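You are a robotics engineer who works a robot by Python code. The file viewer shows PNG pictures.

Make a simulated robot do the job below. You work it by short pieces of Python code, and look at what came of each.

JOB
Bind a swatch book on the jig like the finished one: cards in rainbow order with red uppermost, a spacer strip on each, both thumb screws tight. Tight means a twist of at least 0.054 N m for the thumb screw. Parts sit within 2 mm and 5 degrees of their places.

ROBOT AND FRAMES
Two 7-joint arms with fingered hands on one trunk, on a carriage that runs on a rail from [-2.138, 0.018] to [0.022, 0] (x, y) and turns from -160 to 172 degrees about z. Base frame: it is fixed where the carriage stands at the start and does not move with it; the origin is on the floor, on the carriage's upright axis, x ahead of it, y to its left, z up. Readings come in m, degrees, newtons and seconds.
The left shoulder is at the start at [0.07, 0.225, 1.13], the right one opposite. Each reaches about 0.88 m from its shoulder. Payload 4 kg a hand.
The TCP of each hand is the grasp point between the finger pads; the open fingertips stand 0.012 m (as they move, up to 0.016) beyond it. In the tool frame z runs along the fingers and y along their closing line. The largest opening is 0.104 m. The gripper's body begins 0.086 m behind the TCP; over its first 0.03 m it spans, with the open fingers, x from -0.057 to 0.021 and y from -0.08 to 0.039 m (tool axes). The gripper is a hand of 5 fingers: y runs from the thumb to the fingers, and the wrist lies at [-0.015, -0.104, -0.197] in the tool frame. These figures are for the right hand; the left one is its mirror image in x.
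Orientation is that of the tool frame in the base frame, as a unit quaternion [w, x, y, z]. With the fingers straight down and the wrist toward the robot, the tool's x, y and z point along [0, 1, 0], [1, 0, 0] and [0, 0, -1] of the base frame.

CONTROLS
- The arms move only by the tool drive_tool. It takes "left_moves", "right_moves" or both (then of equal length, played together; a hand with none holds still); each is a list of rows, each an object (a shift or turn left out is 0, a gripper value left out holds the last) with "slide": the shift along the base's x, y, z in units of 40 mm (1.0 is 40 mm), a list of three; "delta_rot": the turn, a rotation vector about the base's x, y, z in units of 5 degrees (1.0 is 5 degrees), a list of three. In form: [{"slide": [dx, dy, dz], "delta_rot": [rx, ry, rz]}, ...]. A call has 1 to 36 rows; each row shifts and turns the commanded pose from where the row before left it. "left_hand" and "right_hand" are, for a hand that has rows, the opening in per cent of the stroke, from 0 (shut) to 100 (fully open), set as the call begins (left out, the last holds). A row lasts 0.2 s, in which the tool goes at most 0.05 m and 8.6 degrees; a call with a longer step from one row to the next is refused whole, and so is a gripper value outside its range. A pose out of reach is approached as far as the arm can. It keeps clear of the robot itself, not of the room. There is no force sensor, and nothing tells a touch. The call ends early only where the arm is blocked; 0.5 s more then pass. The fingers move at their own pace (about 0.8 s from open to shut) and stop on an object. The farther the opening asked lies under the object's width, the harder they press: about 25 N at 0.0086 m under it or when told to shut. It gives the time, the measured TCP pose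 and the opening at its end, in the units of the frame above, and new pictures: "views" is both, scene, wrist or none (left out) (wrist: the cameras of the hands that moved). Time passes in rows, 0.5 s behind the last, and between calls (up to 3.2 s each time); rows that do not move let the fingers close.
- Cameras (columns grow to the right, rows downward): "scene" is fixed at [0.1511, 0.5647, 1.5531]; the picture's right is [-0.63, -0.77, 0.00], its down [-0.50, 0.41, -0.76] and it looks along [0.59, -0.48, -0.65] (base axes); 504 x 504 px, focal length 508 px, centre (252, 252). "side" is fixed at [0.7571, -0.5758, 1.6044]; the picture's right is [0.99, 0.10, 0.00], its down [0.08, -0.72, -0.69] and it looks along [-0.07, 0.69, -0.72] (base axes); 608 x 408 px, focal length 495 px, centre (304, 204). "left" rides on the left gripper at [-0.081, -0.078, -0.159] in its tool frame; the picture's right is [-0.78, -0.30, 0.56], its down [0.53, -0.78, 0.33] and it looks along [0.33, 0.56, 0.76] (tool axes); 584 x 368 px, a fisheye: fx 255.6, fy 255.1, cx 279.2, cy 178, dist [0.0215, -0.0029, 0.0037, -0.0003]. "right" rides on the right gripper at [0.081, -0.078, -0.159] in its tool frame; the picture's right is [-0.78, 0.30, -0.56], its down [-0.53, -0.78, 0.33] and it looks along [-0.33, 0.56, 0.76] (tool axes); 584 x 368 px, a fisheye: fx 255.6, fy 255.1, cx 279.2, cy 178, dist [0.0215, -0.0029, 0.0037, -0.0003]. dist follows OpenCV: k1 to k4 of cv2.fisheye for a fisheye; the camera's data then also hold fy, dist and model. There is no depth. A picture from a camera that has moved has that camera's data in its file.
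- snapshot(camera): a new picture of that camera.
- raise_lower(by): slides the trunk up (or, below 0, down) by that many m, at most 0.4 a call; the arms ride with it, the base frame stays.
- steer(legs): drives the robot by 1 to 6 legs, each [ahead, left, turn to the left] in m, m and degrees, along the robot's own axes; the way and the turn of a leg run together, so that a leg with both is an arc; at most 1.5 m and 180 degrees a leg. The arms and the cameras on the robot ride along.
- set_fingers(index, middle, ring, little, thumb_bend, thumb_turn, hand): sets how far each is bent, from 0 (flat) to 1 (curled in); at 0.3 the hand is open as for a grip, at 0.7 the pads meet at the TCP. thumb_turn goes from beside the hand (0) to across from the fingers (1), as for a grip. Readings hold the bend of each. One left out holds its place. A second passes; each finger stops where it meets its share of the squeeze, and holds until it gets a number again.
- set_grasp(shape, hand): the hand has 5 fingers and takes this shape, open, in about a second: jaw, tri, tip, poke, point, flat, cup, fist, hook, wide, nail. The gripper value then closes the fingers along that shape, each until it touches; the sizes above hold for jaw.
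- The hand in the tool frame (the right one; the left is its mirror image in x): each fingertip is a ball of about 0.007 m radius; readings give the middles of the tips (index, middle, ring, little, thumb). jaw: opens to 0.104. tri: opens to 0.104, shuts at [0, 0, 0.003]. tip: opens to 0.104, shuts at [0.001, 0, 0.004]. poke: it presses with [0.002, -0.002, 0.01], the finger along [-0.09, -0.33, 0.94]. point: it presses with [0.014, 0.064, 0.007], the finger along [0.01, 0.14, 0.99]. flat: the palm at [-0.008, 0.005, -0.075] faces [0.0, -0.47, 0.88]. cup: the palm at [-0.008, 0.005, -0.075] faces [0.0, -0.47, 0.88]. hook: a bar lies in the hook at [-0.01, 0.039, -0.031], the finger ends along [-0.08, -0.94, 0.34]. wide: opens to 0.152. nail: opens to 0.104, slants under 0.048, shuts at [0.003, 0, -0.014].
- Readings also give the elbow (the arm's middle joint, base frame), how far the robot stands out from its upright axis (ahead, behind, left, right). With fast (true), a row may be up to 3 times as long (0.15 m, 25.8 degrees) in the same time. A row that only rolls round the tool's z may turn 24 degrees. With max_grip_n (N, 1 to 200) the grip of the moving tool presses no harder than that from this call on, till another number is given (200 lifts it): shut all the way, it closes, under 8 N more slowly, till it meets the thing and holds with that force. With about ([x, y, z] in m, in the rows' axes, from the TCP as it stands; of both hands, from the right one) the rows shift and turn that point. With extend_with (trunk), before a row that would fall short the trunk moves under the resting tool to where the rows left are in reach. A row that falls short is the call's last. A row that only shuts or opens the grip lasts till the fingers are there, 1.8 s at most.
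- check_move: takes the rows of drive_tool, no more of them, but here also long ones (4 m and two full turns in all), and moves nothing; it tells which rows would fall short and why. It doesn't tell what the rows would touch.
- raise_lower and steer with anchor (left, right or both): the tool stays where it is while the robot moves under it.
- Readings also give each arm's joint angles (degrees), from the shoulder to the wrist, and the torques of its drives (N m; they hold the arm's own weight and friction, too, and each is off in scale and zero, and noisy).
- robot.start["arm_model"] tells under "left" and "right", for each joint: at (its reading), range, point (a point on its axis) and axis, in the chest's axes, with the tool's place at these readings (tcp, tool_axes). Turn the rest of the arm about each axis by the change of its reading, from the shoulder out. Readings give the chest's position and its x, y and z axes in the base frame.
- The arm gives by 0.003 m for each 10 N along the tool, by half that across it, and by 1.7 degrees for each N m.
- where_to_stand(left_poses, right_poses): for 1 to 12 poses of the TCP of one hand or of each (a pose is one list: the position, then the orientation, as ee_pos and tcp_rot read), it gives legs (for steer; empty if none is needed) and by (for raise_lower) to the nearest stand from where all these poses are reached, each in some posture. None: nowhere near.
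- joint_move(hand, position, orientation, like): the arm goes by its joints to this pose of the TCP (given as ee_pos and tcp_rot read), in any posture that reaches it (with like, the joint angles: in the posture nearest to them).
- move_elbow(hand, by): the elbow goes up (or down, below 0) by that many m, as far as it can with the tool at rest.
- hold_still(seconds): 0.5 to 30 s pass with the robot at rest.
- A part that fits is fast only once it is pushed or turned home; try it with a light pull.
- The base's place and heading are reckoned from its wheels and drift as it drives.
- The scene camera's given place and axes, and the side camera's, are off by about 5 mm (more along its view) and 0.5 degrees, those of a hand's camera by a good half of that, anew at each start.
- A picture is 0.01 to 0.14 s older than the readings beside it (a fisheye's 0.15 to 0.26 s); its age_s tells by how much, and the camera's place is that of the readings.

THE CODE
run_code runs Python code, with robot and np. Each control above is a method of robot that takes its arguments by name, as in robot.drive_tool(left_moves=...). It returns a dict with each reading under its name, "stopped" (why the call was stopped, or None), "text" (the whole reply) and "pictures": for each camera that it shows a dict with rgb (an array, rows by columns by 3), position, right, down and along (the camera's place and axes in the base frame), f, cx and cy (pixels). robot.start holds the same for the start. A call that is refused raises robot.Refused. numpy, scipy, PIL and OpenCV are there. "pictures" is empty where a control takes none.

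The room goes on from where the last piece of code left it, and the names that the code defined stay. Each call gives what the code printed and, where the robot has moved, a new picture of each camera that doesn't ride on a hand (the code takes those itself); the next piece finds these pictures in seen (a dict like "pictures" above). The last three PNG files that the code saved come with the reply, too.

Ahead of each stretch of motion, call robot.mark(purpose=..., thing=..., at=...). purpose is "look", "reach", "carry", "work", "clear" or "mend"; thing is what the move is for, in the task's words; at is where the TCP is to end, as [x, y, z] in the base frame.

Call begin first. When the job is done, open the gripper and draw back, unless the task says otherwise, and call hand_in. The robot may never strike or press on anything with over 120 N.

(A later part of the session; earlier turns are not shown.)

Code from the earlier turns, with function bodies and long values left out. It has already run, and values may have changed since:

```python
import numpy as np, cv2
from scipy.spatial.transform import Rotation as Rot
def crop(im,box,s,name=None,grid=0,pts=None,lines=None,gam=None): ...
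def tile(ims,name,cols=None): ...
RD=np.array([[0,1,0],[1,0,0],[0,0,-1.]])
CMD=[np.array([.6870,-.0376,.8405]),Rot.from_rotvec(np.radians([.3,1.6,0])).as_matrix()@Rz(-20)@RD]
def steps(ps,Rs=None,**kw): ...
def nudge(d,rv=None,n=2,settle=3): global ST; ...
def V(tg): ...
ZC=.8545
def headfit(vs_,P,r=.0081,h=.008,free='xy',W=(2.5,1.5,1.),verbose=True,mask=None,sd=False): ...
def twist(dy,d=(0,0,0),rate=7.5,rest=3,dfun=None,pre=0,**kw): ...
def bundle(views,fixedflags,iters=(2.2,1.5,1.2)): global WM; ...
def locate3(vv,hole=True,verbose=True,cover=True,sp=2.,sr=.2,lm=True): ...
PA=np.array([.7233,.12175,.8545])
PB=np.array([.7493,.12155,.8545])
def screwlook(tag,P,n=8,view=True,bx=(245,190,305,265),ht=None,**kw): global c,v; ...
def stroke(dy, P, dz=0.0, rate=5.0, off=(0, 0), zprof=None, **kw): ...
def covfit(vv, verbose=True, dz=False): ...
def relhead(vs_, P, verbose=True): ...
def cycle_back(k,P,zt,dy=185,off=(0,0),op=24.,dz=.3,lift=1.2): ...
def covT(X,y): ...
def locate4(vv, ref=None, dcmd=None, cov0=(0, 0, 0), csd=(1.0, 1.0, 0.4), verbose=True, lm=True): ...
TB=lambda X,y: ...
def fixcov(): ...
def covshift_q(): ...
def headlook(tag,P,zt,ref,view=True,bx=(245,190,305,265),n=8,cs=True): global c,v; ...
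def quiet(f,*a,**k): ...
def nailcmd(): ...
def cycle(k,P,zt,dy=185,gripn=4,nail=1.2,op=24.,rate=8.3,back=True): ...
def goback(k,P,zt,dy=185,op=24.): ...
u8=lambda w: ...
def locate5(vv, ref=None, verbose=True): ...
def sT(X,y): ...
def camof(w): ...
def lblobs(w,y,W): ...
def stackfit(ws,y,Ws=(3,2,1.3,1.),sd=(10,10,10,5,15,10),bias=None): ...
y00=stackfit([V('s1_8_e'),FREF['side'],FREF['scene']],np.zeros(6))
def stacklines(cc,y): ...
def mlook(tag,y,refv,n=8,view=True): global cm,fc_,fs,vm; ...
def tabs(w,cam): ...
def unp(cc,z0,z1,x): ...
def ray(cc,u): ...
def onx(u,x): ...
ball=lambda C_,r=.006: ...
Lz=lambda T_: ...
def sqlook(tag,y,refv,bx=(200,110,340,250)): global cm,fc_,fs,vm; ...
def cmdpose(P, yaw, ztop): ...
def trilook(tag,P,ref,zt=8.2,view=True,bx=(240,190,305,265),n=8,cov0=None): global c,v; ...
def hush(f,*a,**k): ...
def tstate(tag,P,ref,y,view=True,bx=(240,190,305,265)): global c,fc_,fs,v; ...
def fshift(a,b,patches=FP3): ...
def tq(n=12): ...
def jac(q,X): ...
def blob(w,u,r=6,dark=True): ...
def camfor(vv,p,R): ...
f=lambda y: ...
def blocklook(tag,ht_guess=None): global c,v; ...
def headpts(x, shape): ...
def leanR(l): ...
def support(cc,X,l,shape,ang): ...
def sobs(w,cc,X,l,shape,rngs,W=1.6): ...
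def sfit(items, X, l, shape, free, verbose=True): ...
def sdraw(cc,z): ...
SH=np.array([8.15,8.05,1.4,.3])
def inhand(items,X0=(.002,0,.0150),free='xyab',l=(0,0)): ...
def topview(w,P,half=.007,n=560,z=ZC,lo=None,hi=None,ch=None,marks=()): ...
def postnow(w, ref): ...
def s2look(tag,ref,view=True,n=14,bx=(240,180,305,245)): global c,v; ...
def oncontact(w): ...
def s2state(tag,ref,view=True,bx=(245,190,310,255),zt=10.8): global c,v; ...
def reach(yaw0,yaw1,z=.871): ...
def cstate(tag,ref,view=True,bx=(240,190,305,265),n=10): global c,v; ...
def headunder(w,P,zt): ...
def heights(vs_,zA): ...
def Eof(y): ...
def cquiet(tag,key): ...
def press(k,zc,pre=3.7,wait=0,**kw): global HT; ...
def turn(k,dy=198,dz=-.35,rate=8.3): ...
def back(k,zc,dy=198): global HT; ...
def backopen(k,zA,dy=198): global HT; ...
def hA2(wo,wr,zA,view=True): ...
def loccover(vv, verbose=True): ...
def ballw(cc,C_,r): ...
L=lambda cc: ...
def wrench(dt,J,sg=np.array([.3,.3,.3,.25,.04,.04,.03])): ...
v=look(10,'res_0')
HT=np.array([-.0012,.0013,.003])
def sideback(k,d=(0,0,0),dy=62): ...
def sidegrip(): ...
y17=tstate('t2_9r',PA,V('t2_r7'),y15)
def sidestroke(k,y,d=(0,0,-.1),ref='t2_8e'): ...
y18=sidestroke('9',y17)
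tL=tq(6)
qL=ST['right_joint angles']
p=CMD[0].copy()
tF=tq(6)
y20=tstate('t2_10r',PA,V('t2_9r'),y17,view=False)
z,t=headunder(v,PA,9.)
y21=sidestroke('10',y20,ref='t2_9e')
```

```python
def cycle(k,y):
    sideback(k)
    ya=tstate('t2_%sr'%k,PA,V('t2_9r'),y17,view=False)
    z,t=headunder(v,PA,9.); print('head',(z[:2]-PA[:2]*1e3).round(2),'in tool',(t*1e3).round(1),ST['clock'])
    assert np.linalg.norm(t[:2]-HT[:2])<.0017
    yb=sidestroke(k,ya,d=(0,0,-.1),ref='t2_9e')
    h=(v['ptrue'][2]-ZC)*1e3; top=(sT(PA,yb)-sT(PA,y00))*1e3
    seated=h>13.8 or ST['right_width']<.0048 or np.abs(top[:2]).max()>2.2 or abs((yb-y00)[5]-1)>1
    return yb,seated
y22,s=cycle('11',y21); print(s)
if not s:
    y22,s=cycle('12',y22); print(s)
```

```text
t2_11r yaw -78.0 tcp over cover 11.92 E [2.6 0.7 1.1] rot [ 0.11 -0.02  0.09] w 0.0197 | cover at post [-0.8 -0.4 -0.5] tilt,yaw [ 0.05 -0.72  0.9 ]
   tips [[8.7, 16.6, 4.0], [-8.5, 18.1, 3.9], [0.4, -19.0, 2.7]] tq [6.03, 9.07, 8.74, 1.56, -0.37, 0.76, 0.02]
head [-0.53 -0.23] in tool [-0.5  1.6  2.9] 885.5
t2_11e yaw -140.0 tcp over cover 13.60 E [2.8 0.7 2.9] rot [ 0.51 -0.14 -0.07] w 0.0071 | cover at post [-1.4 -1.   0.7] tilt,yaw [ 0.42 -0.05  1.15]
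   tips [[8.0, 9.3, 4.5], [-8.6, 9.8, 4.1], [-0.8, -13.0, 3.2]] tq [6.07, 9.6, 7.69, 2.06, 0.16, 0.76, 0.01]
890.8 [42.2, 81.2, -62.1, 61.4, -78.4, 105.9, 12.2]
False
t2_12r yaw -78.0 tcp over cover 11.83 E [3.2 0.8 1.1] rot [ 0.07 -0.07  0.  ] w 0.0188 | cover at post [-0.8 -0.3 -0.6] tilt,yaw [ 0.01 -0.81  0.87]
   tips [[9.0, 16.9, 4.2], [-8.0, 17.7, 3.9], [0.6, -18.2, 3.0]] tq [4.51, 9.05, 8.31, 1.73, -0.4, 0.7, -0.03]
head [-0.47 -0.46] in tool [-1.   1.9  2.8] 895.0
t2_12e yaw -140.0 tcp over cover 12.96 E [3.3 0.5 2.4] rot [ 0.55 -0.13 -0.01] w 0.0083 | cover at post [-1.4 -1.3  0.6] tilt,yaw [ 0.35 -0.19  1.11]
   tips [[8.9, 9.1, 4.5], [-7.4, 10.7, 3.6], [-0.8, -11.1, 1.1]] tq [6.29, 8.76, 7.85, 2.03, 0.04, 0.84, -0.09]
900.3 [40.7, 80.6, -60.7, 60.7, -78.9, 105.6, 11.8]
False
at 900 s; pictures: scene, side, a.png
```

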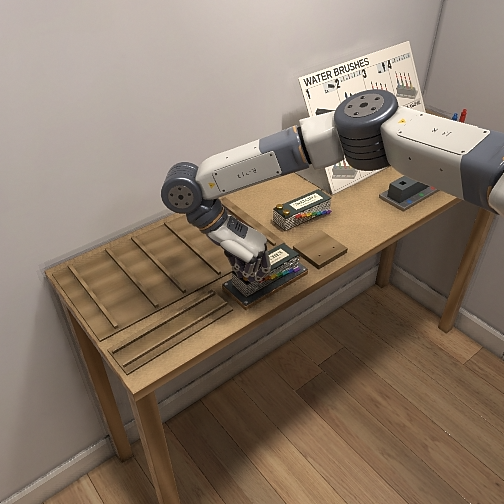

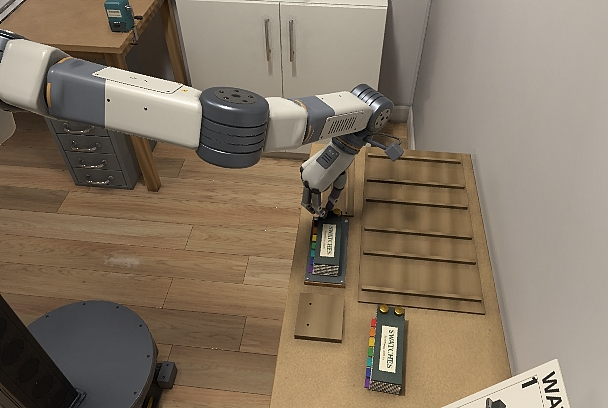

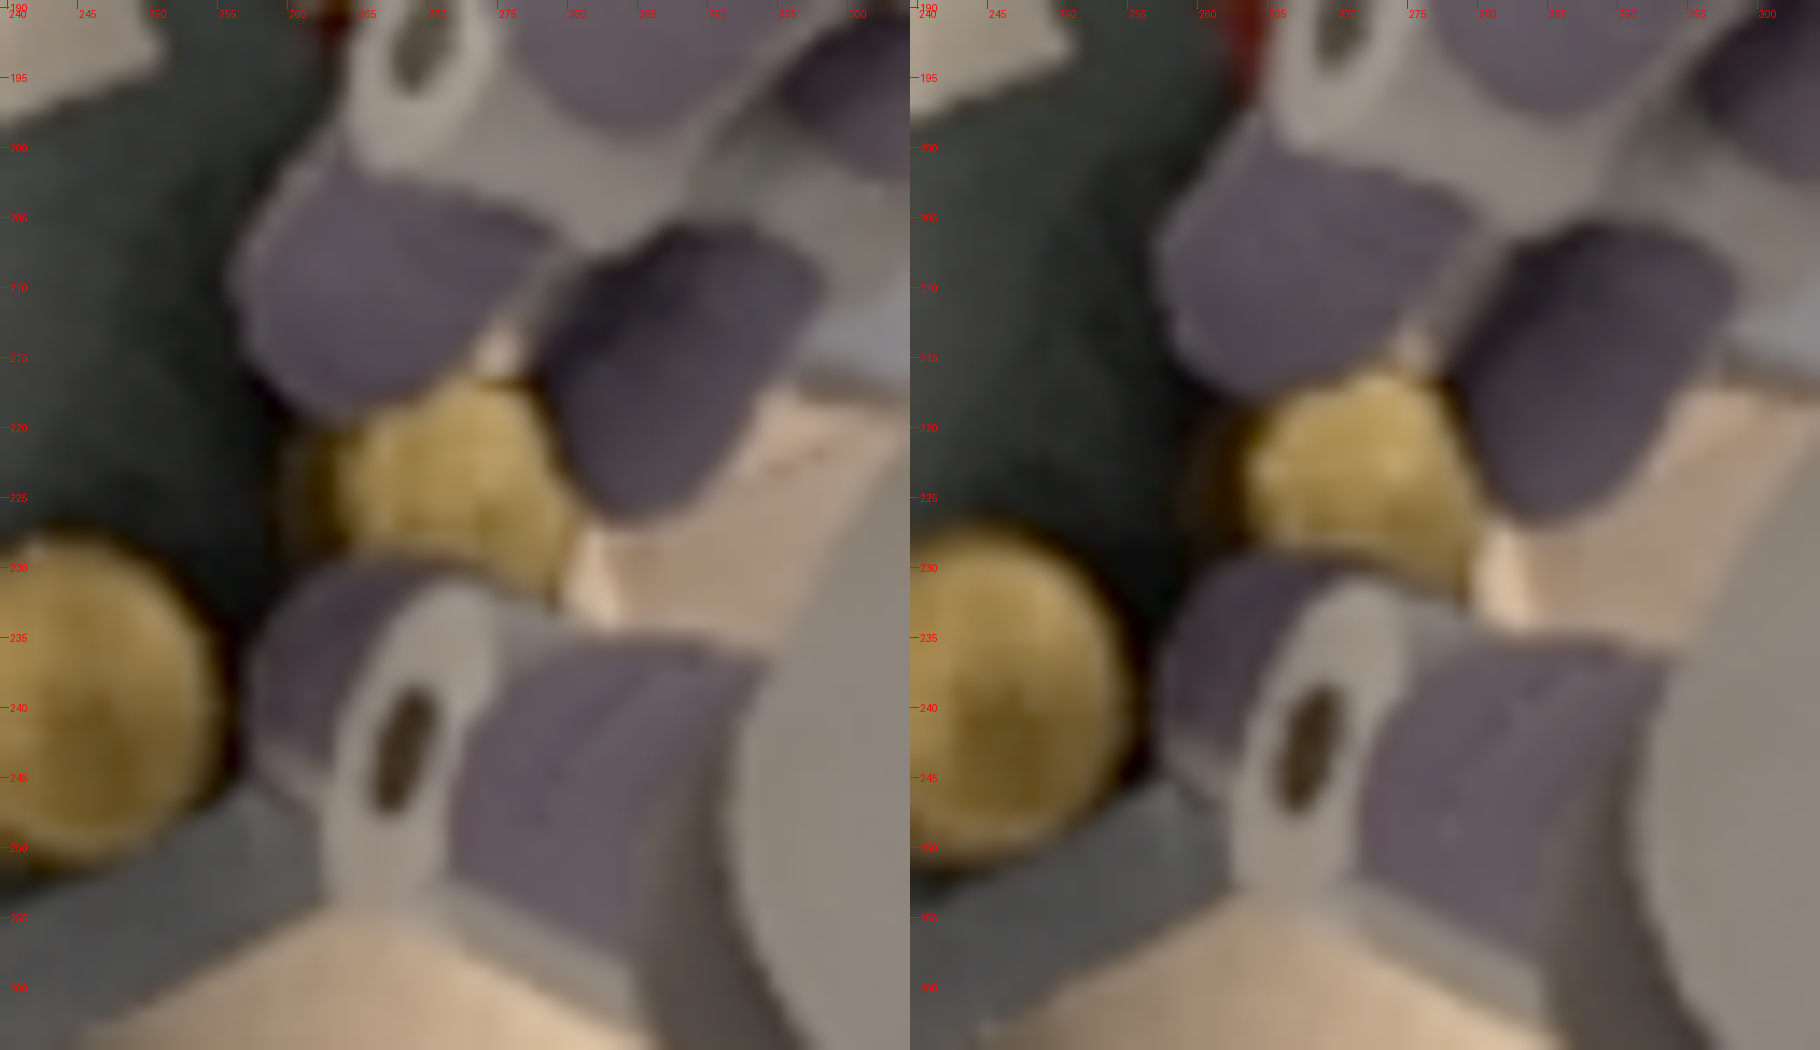

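```python
import itertools
def relAB(w,zA=9.):
    # head B gives the stack's offset; then A's height with its xy tied to B's
    xb=headfit([w],PB+[0,0,.0083],r=.008,h=.0078,free='xy',W=(3,2,1.2,1),verbose=False)
    xa=headfit([w],PA+[0,0,zA/1e3],r=.008,h=.0078,free='xy',W=(3,2,1.2,1),verbose=False)
    za=sfit([(w,w['pnp'],[(-230,-160,-1)])],np.r_[PA[:2],ZC+zA/1e3],[0,0],SH,'xy',verbose=False)
    cam=w['pnp']['t']; ray=(PA+[0,0,.009]-cam); ray/=-ray[2]
    return (xa[:2]-PA[:2])*1e3,(xb[:2]-PB[:2])*1e3,za[:2]-PA[:2]*1e3,ray[:2]
for tg in ['t2_down','t2_r7','t2_9r','t2_10r','t2_11r','t2_12r','t2_bo','t2_9o']:
    a,b,za,ray=relAB(V(tg)); d=a-b
    print(tg,'A',a.round(2),'B',b.round(2),'A-B',d.round(2),'outline-B',(za-b).round(2),'ray',ray.round(2),'=> zA %.2f'%(9+d@ray/(ray@ray)),'%.2f'%(9+(za-b)@ray/(ray@ray)),'cross %.2f'%(np.cross(ray,d)/np.linalg.norm(ray)))
tile([crop(u8(V(t)),(232,190,292,245),11,grid=5,gam=.6) for t in ['t2_r7','t2_12r']],'a.png')
```

```text
t2_down A [-0.13 -0.93] B [ 0.16 -0.23] A-B [-0.28 -0.71] outline-B [-0.19 -1.04] ray [-0.44 -0.54] => zA 10.04 10.33 cross 0.23
t2_r7 A [ 0.02 -0.25] B [-0.01 -0.15] A-B [ 0.03 -0.11] outline-B [ 0.17 -0.55] ray [-0.4  -0.58] => zA 9.10 9.51 cross 0.09
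t2_9r A [-0.18 -0.54] B [-0.19 -0.26] A-B [ 0.01 -0.28] outline-B [-0.28 -0.56] ray [-0.4  -0.57] => zA 9.32 9.88 cross 0.17
t2_10r A [ 0.11 -0.41] B [-0.06 -0.32] A-B [ 0.17 -0.09] outline-B [ 0.14 -0.44] ray [-0.4  -0.58] => zA 8.96 9.40 cross 0.19
t2_11r A [-0.01 -0.1 ] B [-0.14 -0.09] A-B [ 0.13 -0.01] outline-B [-0.38 -0.13] ray [-0.39 -0.58] => zA 8.90 9.47 cross 0.12
t2_12r A [-0.49  0.01] B [-0.24 -0.36] A-B [-0.25  0.37] outline-B [-0.23 -0.09] ray [-0.39 -0.58] => zA 8.77 9.29 cross -0.41
t2_bo A [0.33 0.24] B [-0.29 -0.47] A-B [0.61 0.71] outline-B [-0.19  1.27] ray [-0.68  0.08] => zA 8.24 9.48 cross -0.78
Traceback (most recent call last):
  File "code437", line 10, in <module>
    a,b,za,ray=relAB(V(tg)); d=a-b
               ~~~~~^^^^^^^
  File "code437", line 6, in relAB
    za=sfit([(w,w['pnp'],[(-230,-160,-1)])],np.r_[PA[:2],ZC+zA/1e3],[0,0],SH,'xy',verbose=False)
  File "code397", line 25, in sfit
    o=least_squares(f,z[idx],loss='soft_l1',x_scale=1.,diff_step=None); z[idx]=o.x
  File "code397", line 24, in f
    return np.concatenate([(support(cc,zz[:3]/1e3,np.radians(zz[3:5]),zz[5:],o[:,0])[0]-o[:,1])/.25 for (w,cc,rg),o in zip(items,ob)]+[(zz-z0)/[5,5,1,15,15,1,1,1,1]])
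                                                                             ~^^^^^
IndexError: too many indices for array: array is 1-dimensional, but 2 were indexed
at 900 s; pictures: none, as the robot has not moved
```

```python
for k in ('13','14'):
    y22,s=cycle(k,y22); a,b,za,ray=relAB(V('t2_%sr'%k)); d=a-b
    print(s,'zA %.2f'%(9+d@ray/(ray@ray)),'%.2f'%(9+(za-b)@ray/(ray@ray)))
    if s: break
```

```text
t2_13r yaw -78.0 tcp over cover 11.21 E [1.9 0.4 0.6] rot [ 0.21  0.09 -0.23] w 0.0191 | cover at post [-0.8 -0.8 -0.6] tilt,yaw [ 0.02 -0.57  0.94]
   tips [[9.3, 16.7, 3.7], [-9.2, 17.3, 4.2], [-0.5, -18.0, 2.2]] tq [5.47, 9.95, 8.85, 1.35, -0.41, 0.71, -0.04]
head [-0.92 -0.19] in tool [-0.2  1.4  2.2] 904.5
t2_13e yaw -140.0 tcp over cover 13.32 E [3.1 0.7 2.8] rot [ 0.52 -0.14 -0.13] w 0.0065 | cover at post [-1.1 -1.   0.3] tilt,yaw [ 0.3  -0.17  0.91]
   tips [[9.1, 8.6, 3.9], [-8.4, 9.3, 3.5], [-1.9, -12.7, 2.5]] tq [6.3, 10.06, 7.24, 2.36, -0.03, 0.64, -0.01]
909.9 [38.9, 80.4, -58.2, 60.6, -79.4, 106.1, 12.0]
False zA 8.31 9.57
t2_14r yaw -78.0 tcp over cover 11.59 E [2.4 0.5 1.1] rot [ 0.08 -0.09 -0.11] w 0.0203 | cover at post [-0.6 -0.5 -0.8] tilt,yaw [-0.07 -0.45  0.79]
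   tips [[9.0, 17.2, 4.8], [-8.7, 17.0, 4.3], [-1.2, -17.8, 3.3]] tq [5.71, 9.51, 8.97, 1.57, -0.59, 0.67, -0.11]
head [-0.52 -0.39] in tool [-0.3  1.6  2.6] 914.1
t2_14e yaw -140.0 tcp over cover 16.10 E [2.3 0.7 5.7] rot [ 0.49 -0.19 -0.2 ] w 0.0065 | cover at post [-2.3 -1.1  0.8] tilt,yaw [0.42 0.02 1.39]
   tips [[7.8, 7.2, 3.2], [-9.1, 10.0, 3.3], [1.3, -9.5, 3.4]] tq [4.32, 8.72, 6.49, 2.23, 0.2, 0.28, -0.05]
919.4 [37.4, 80.5, -56.0, 61.0, -79.9, 106.5, 12.4]
True zA 8.96 9.53
at 920 s; pictures: scene, side, a.png
```

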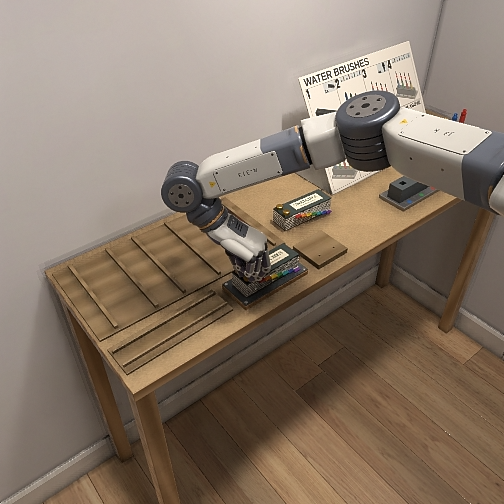

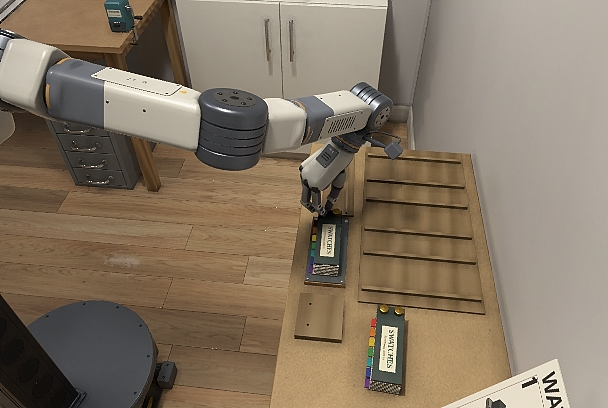

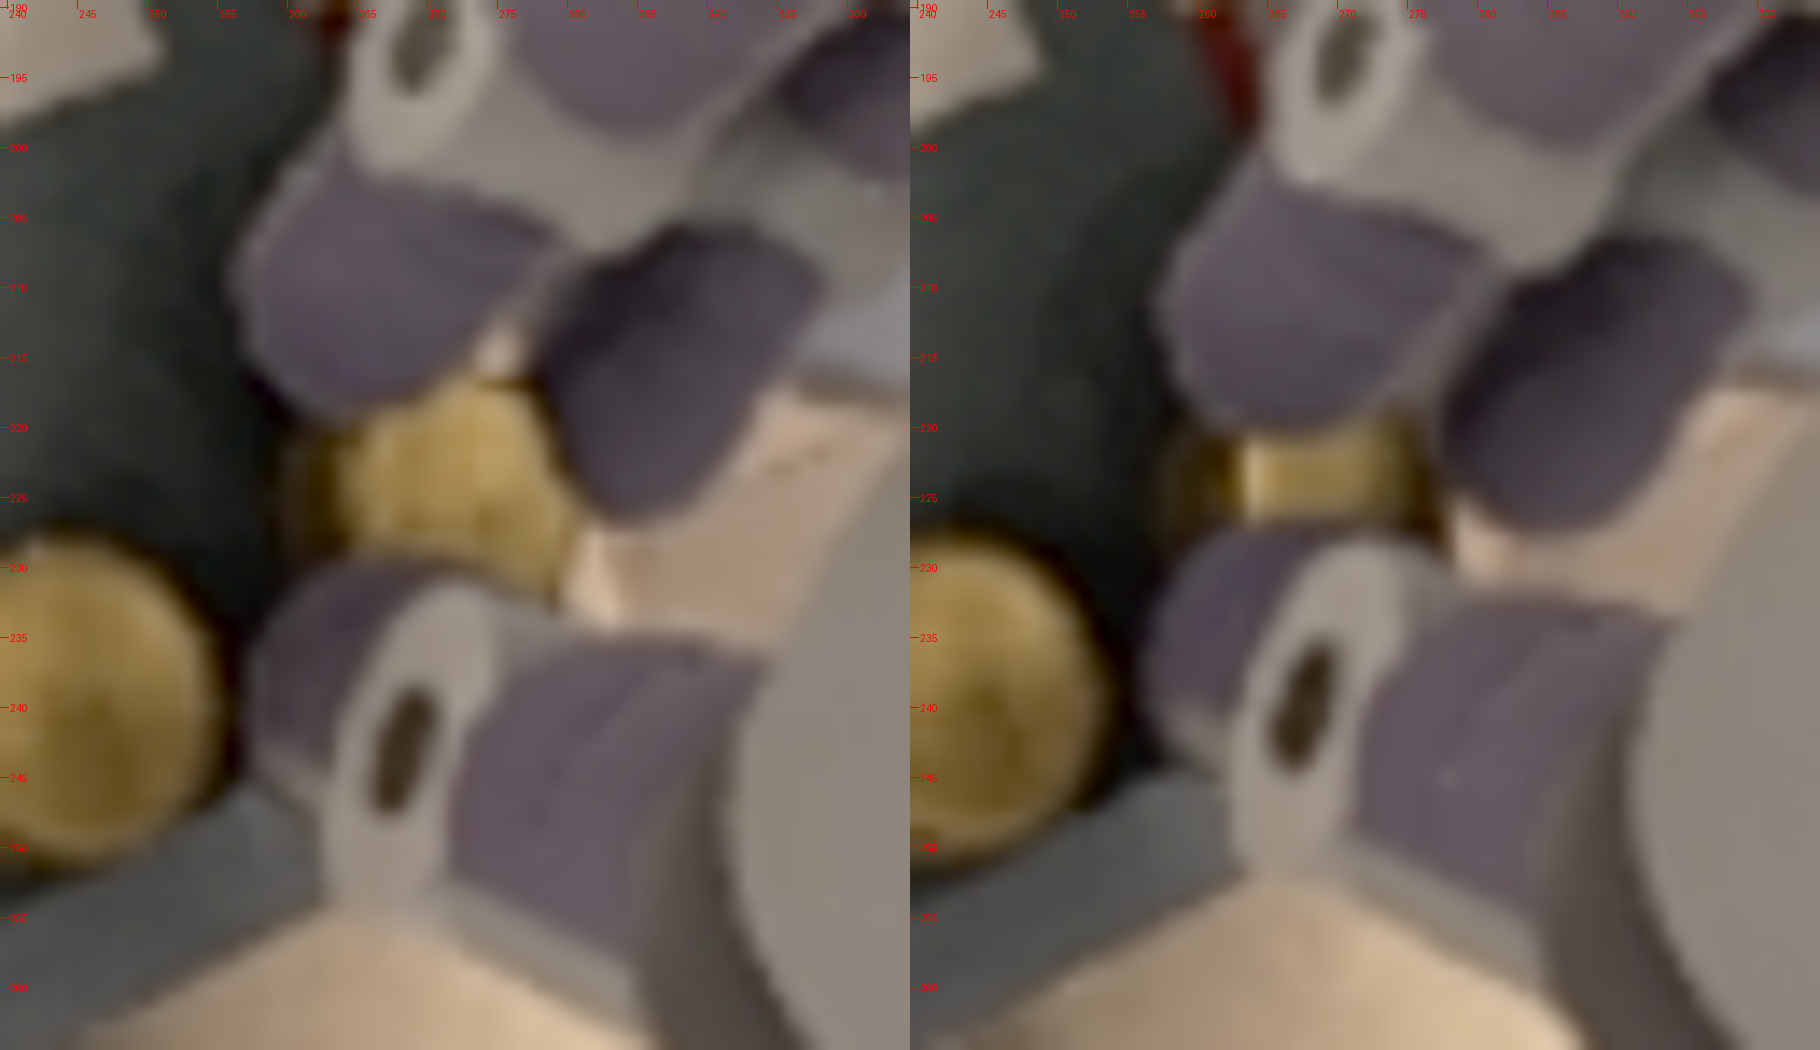

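```python
tL=tq(8); qL=ST['right_joint angles']
p=CMD[0].copy(); quiet(steps,[p]*2,right_hand=19.,max_grip_n=30)
y23=tstate('t2_14o',PA,V('t2_9o'),y22)
tF=tq(8)
w_=wrench(tL-tF,jac(qL,PA+[0,0,.008]))
```

```text
tq [ 4.634  8.558  6.042  1.883  0.13   0.332 -0.094] sd [0.317 0.226 0.273 0.213 0.051 0.034 0.04 ] clock 924.0 w 0.008
t2_14o yaw -140.0 tcp over cover 12.84 E [2.6 0.8 2.4] rot [ 0.5  -0.17 -0.02] w 0.0204 | cover at post [-1.1 -0.8  0.9] tilt,yaw [0.52 0.09 0.84]
   tips [[7.6, 16.2, 4.1], [-9.3, 17.1, 3.1], [0.2, -16.6, 3.3]] tq [6.67, 10.36, 7.82, 1.72, -0.02, 0.71, 0.04]
tq [ 6.245 10.011  7.729  1.639  0.052  0.727 -0.03 ] sd [0.317 0.254 0.227 0.246 0.034 0.061 0.037] clock 929.6 w 0.0212
dtau [-1.611 -1.454 -1.686  0.244  0.078 -0.395 -0.064] wrench [-0.921 -0.555 -5.502  0.017  0.01   0.002] sd [0.51 0.04] res [ 0.08 -0.51  0.45 -0.06 -0.02  0.01  0.01]
at 930 s; pictures: scene, side, a.png
```

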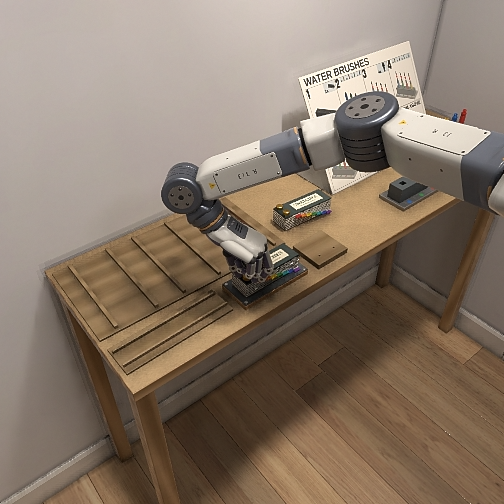

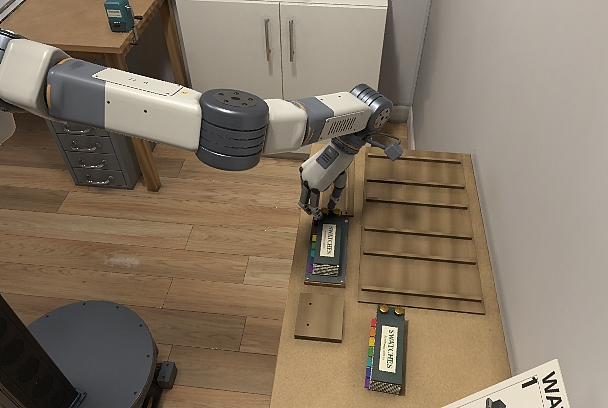

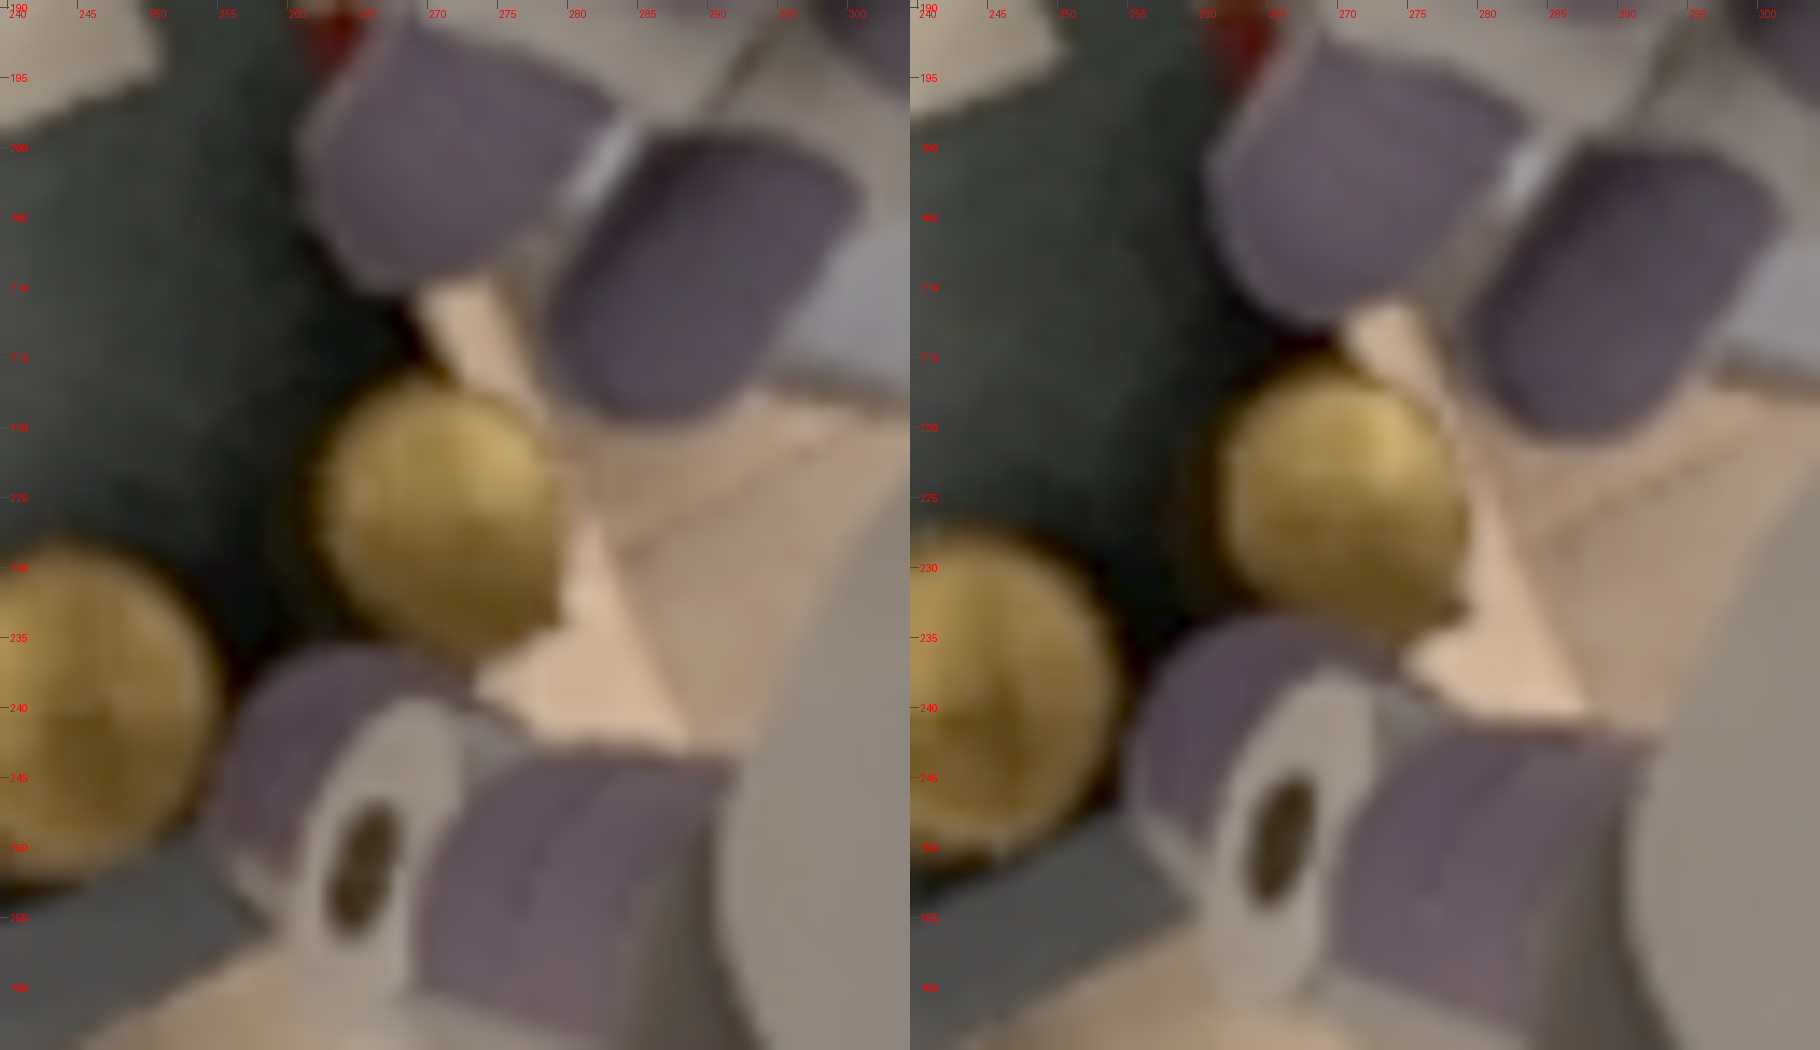

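```python
for tg in ['t1_down','t1_grip','t1_a','t1_b','t1_b2','t1_c','t1_o']:
    w=V(tg)
    if 'cmd' in w and 'ptrue' in w:
        p_,R_=w['cmd']; M=R_@RD.T; yaw=np.degrees(np.arctan2(M[1,0],M[0,0]))
        print(tg,'yaw %.1f'%yaw,'true z %.2f cmd z %.2f'%((w['ptrue'][2]-ZC)*1e3,(p_[2]-ZC)*1e3),np.degrees(Rot.from_matrix(w['Rtrue']@R_.T).as_rotvec()).round(2))
print('cmd z now',(CMD[0][2]-ZC)*1e3)
quiet(twist,62,d=(.3,0,-.3),rate=7.5,rest=2)
y24=tstate('t2_15r',PA,V('t2_14r'),y17)
z,t=headunder(v,PA,8.5); print('head',(z[:2]-PA[:2]*1e3).round(2),'in tool',(t*1e3).round(1),ST['clock'])
a,b,za,ray=relAB(v); d=a-b; print('zA %.2f'%(9+d@ray/(ray@ray)),'%.2f'%(9+(za-b)@ray/(ray@ray)))
```

```text
t1_down yaw 15.1 true z 12.40 cmd z 13.50 [ 0.17  0.3  -0.13]
t1_grip yaw 15.1 true z 11.02 cmd z 12.30 [ 0.15  0.29 -0.17]
t1_a yaw 10.1 true z 11.01 cmd z 12.30 [0.1  0.23 0.17]
t1_b yaw -14.9 true z 13.34 cmd z 12.30 [ 0.41 -0.22  0.48]
t1_b2 yaw -14.9 true z 13.12 cmd z 12.30 [ 0.37 -0.22  0.47]
t1_c yaw -42.9 true z 13.34 cmd z 9.00 [ 0.22 -0.27  0.56]
t1_o yaw -42.9 true z 15.35 cmd z 15.50 [ 0.24 -0.19  0.15]
cmd z now 10.400000000000077
t2_15r yaw -78.0 tcp over cover 11.07 E [1.6 1.  1. ] rot [ 0.03 -0.01 -0.19] w 0.0212 | cover at post [-1.  -0.6 -0.7] tilt,yaw [ 0.06 -0.57  0.93]
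   tips [[7.6, 16.2, 4.1], [-9.3, 17.1, 3.1], [0.2, -16.6, 3.3]] tq [5.86, 9.69, 7.97, 1.49, -0.38, 0.68, 0.05]
head [-0.67 -0.69] in tool [-0.1  2.5  2.6] 932.0
zA 8.56 9.01
at 932 s; pictures: scene, side, a.png
```

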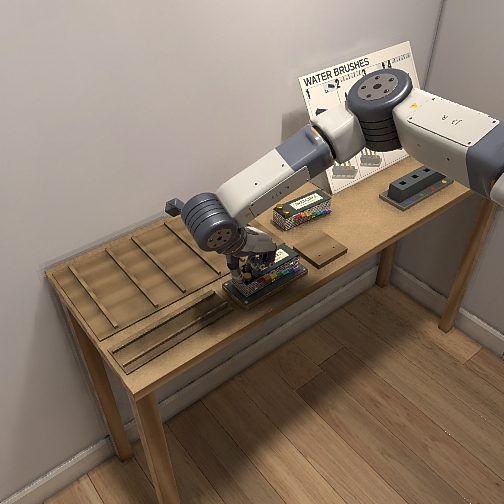

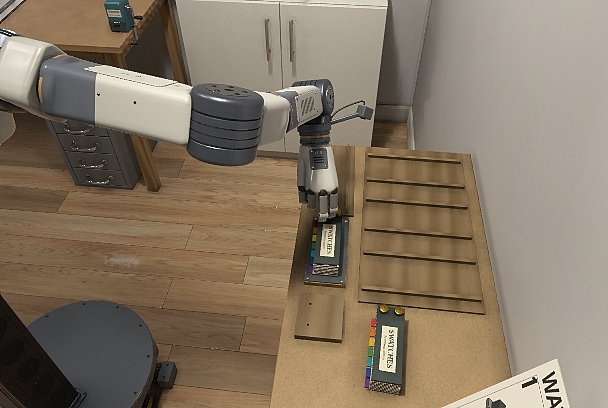

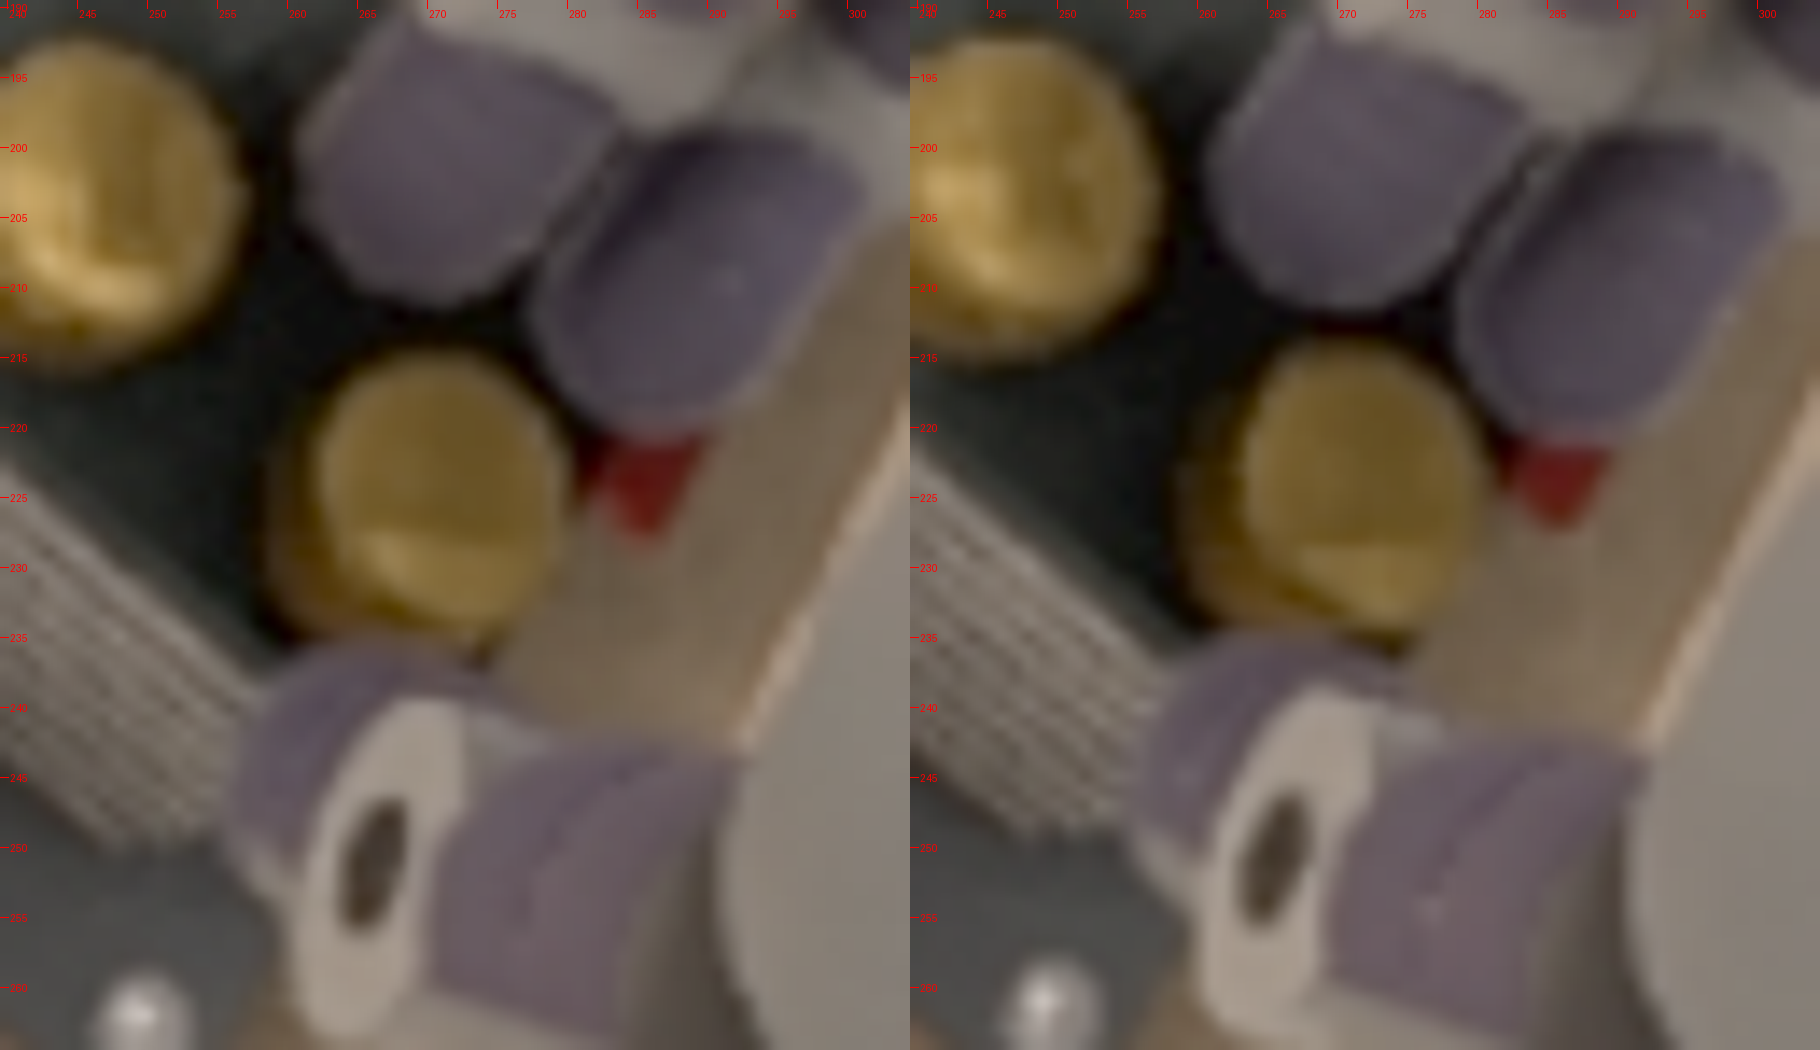

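```python
HT=np.array([-.0007,.0014,.003])
p=CMD[0].copy(); d=np.array([.0005,-.0007,0])
quiet(steps,[p+d*.5]+[p+d]*5,right_hand=0.,max_grip_n=7)
y25=tstate('t2_15g',PA,V('t2_8g'),y24,view=False)
quiet(twist,-22,rate=5,pre=2,max_grip_n=14)
y26=tstate('t2_15a',PA,V('t2_a'),y25)
print(ST['right_tcp_rot'],ST['right_joint angles'])
```

```text
t2_15g yaw -78.0 tcp over cover 12.08 E [1.5 1.5 2. ] rot [0.07 0.04 0.04] w 0.0092 | cover at post [-0.8 -0.2 -0.7] tilt,yaw [ 0.06 -0.81  0.7 ]
   tips [[8.7, 10.3, 3.9], [-9.5, 9.6, 3.0], [-0.5, -12.8, 3.0]] tq [5.13, 9.34, 8.12, 1.3, -0.4, 0.69, 0.03]
t2_15a yaw -100.0 tcp over cover 14.73 E [2.5 1.2 4.6] rot [ 0.31 -0.05 -0.01] w 0.008 | cover at post [-0.9 -0.9  0. ] tilt,yaw [ 0.2  -0.24  0.76]
   tips [[7.9, 6.9, 3.4], [-7.6, 10.5, 4.3], [-1.1, -11.0, 2.5]] tq [5.14, 8.37, 6.89, 2.25, 0.03, 0.43, -0.02]
[0.001, 0.996, -0.089, -0.001] [36.6, 83.3, -58.0, 77.2, -98.6, 104.4, -12.4]
at 937 s; pictures: scene, side, a.png
```

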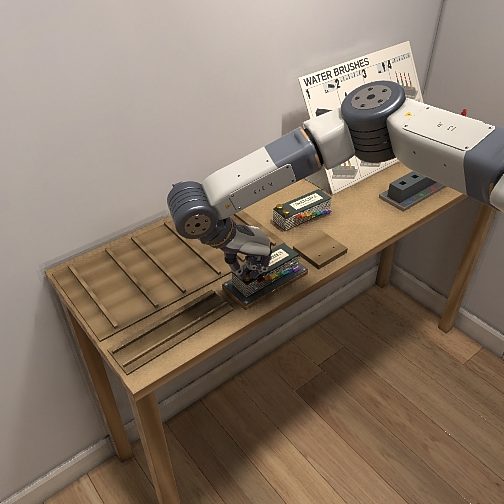

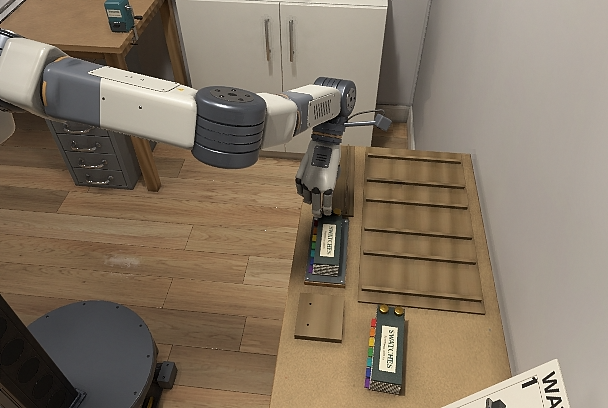

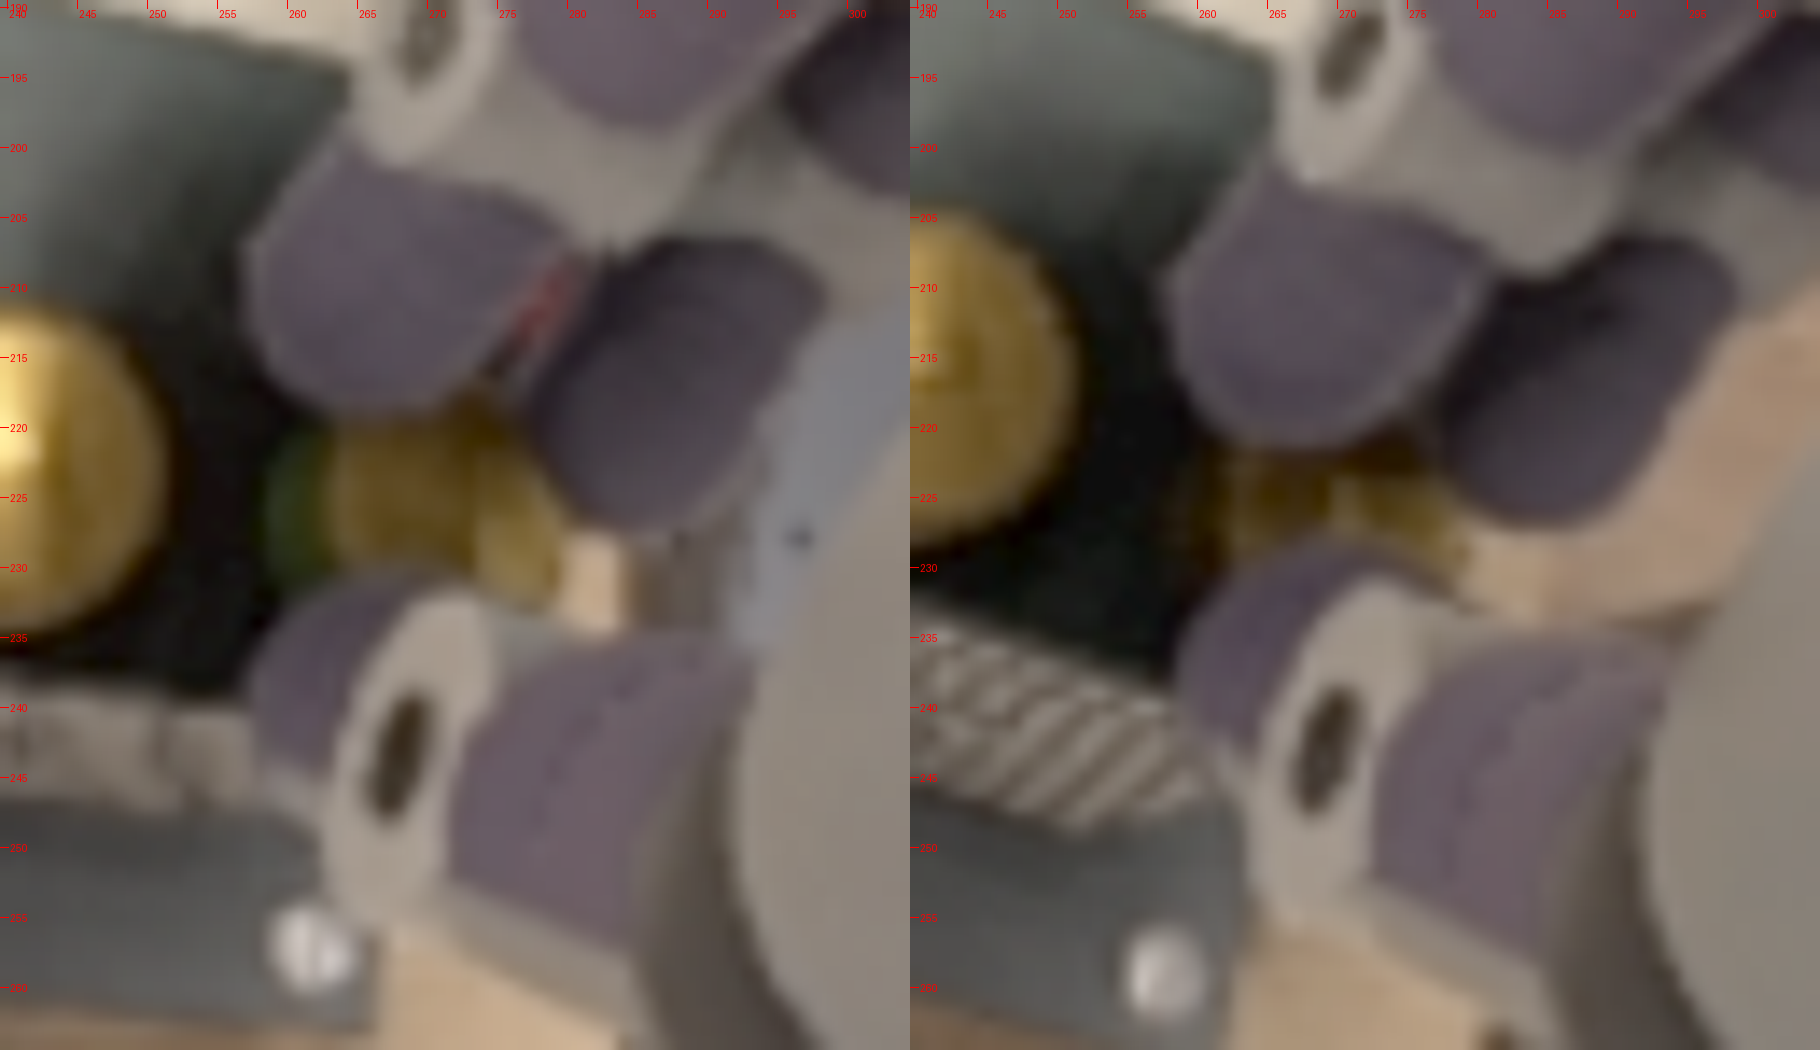

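```python
quiet(twist,-30,d=(0,0,-3.0),rate=5)
y27=tstate('t2_15b',PA,V('t2_9e'),y26)
tL=tq(10); qL=ST['right_joint angles']; print(qL,ST['right_tcp_rot'])
```

```text
t2_15b yaw -130.0 tcp over cover 15.69 E [2.7 0.3 8.6] rot [ 0.36 -0.21  0.02] w 0.0061 | cover at post [-0.8 -0.9  0.7] tilt,yaw [0.33 0.2  0.6 ]
   tips [[7.3, 5.4, 2.8], [-9.4, 10.4, 3.2], [-0.8, -9.8, 1.8]] tq [3.19, 6.82, 5.39, 1.91, 0.34, 0.02, -0.07]
tq [ 3.308  7.202  5.142  2.147  0.252  0.042 -0.096] sd [0.385 0.386 0.283 0.291 0.044 0.04  0.036] clock 943.8 w 0.0061
[37.8, 80.3, -57.0, 63.8, -85.2, 106.6, 5.5] [0.0, 0.94, -0.342, 0.001]
at 944 s; pictures: scene, side, a.png
```

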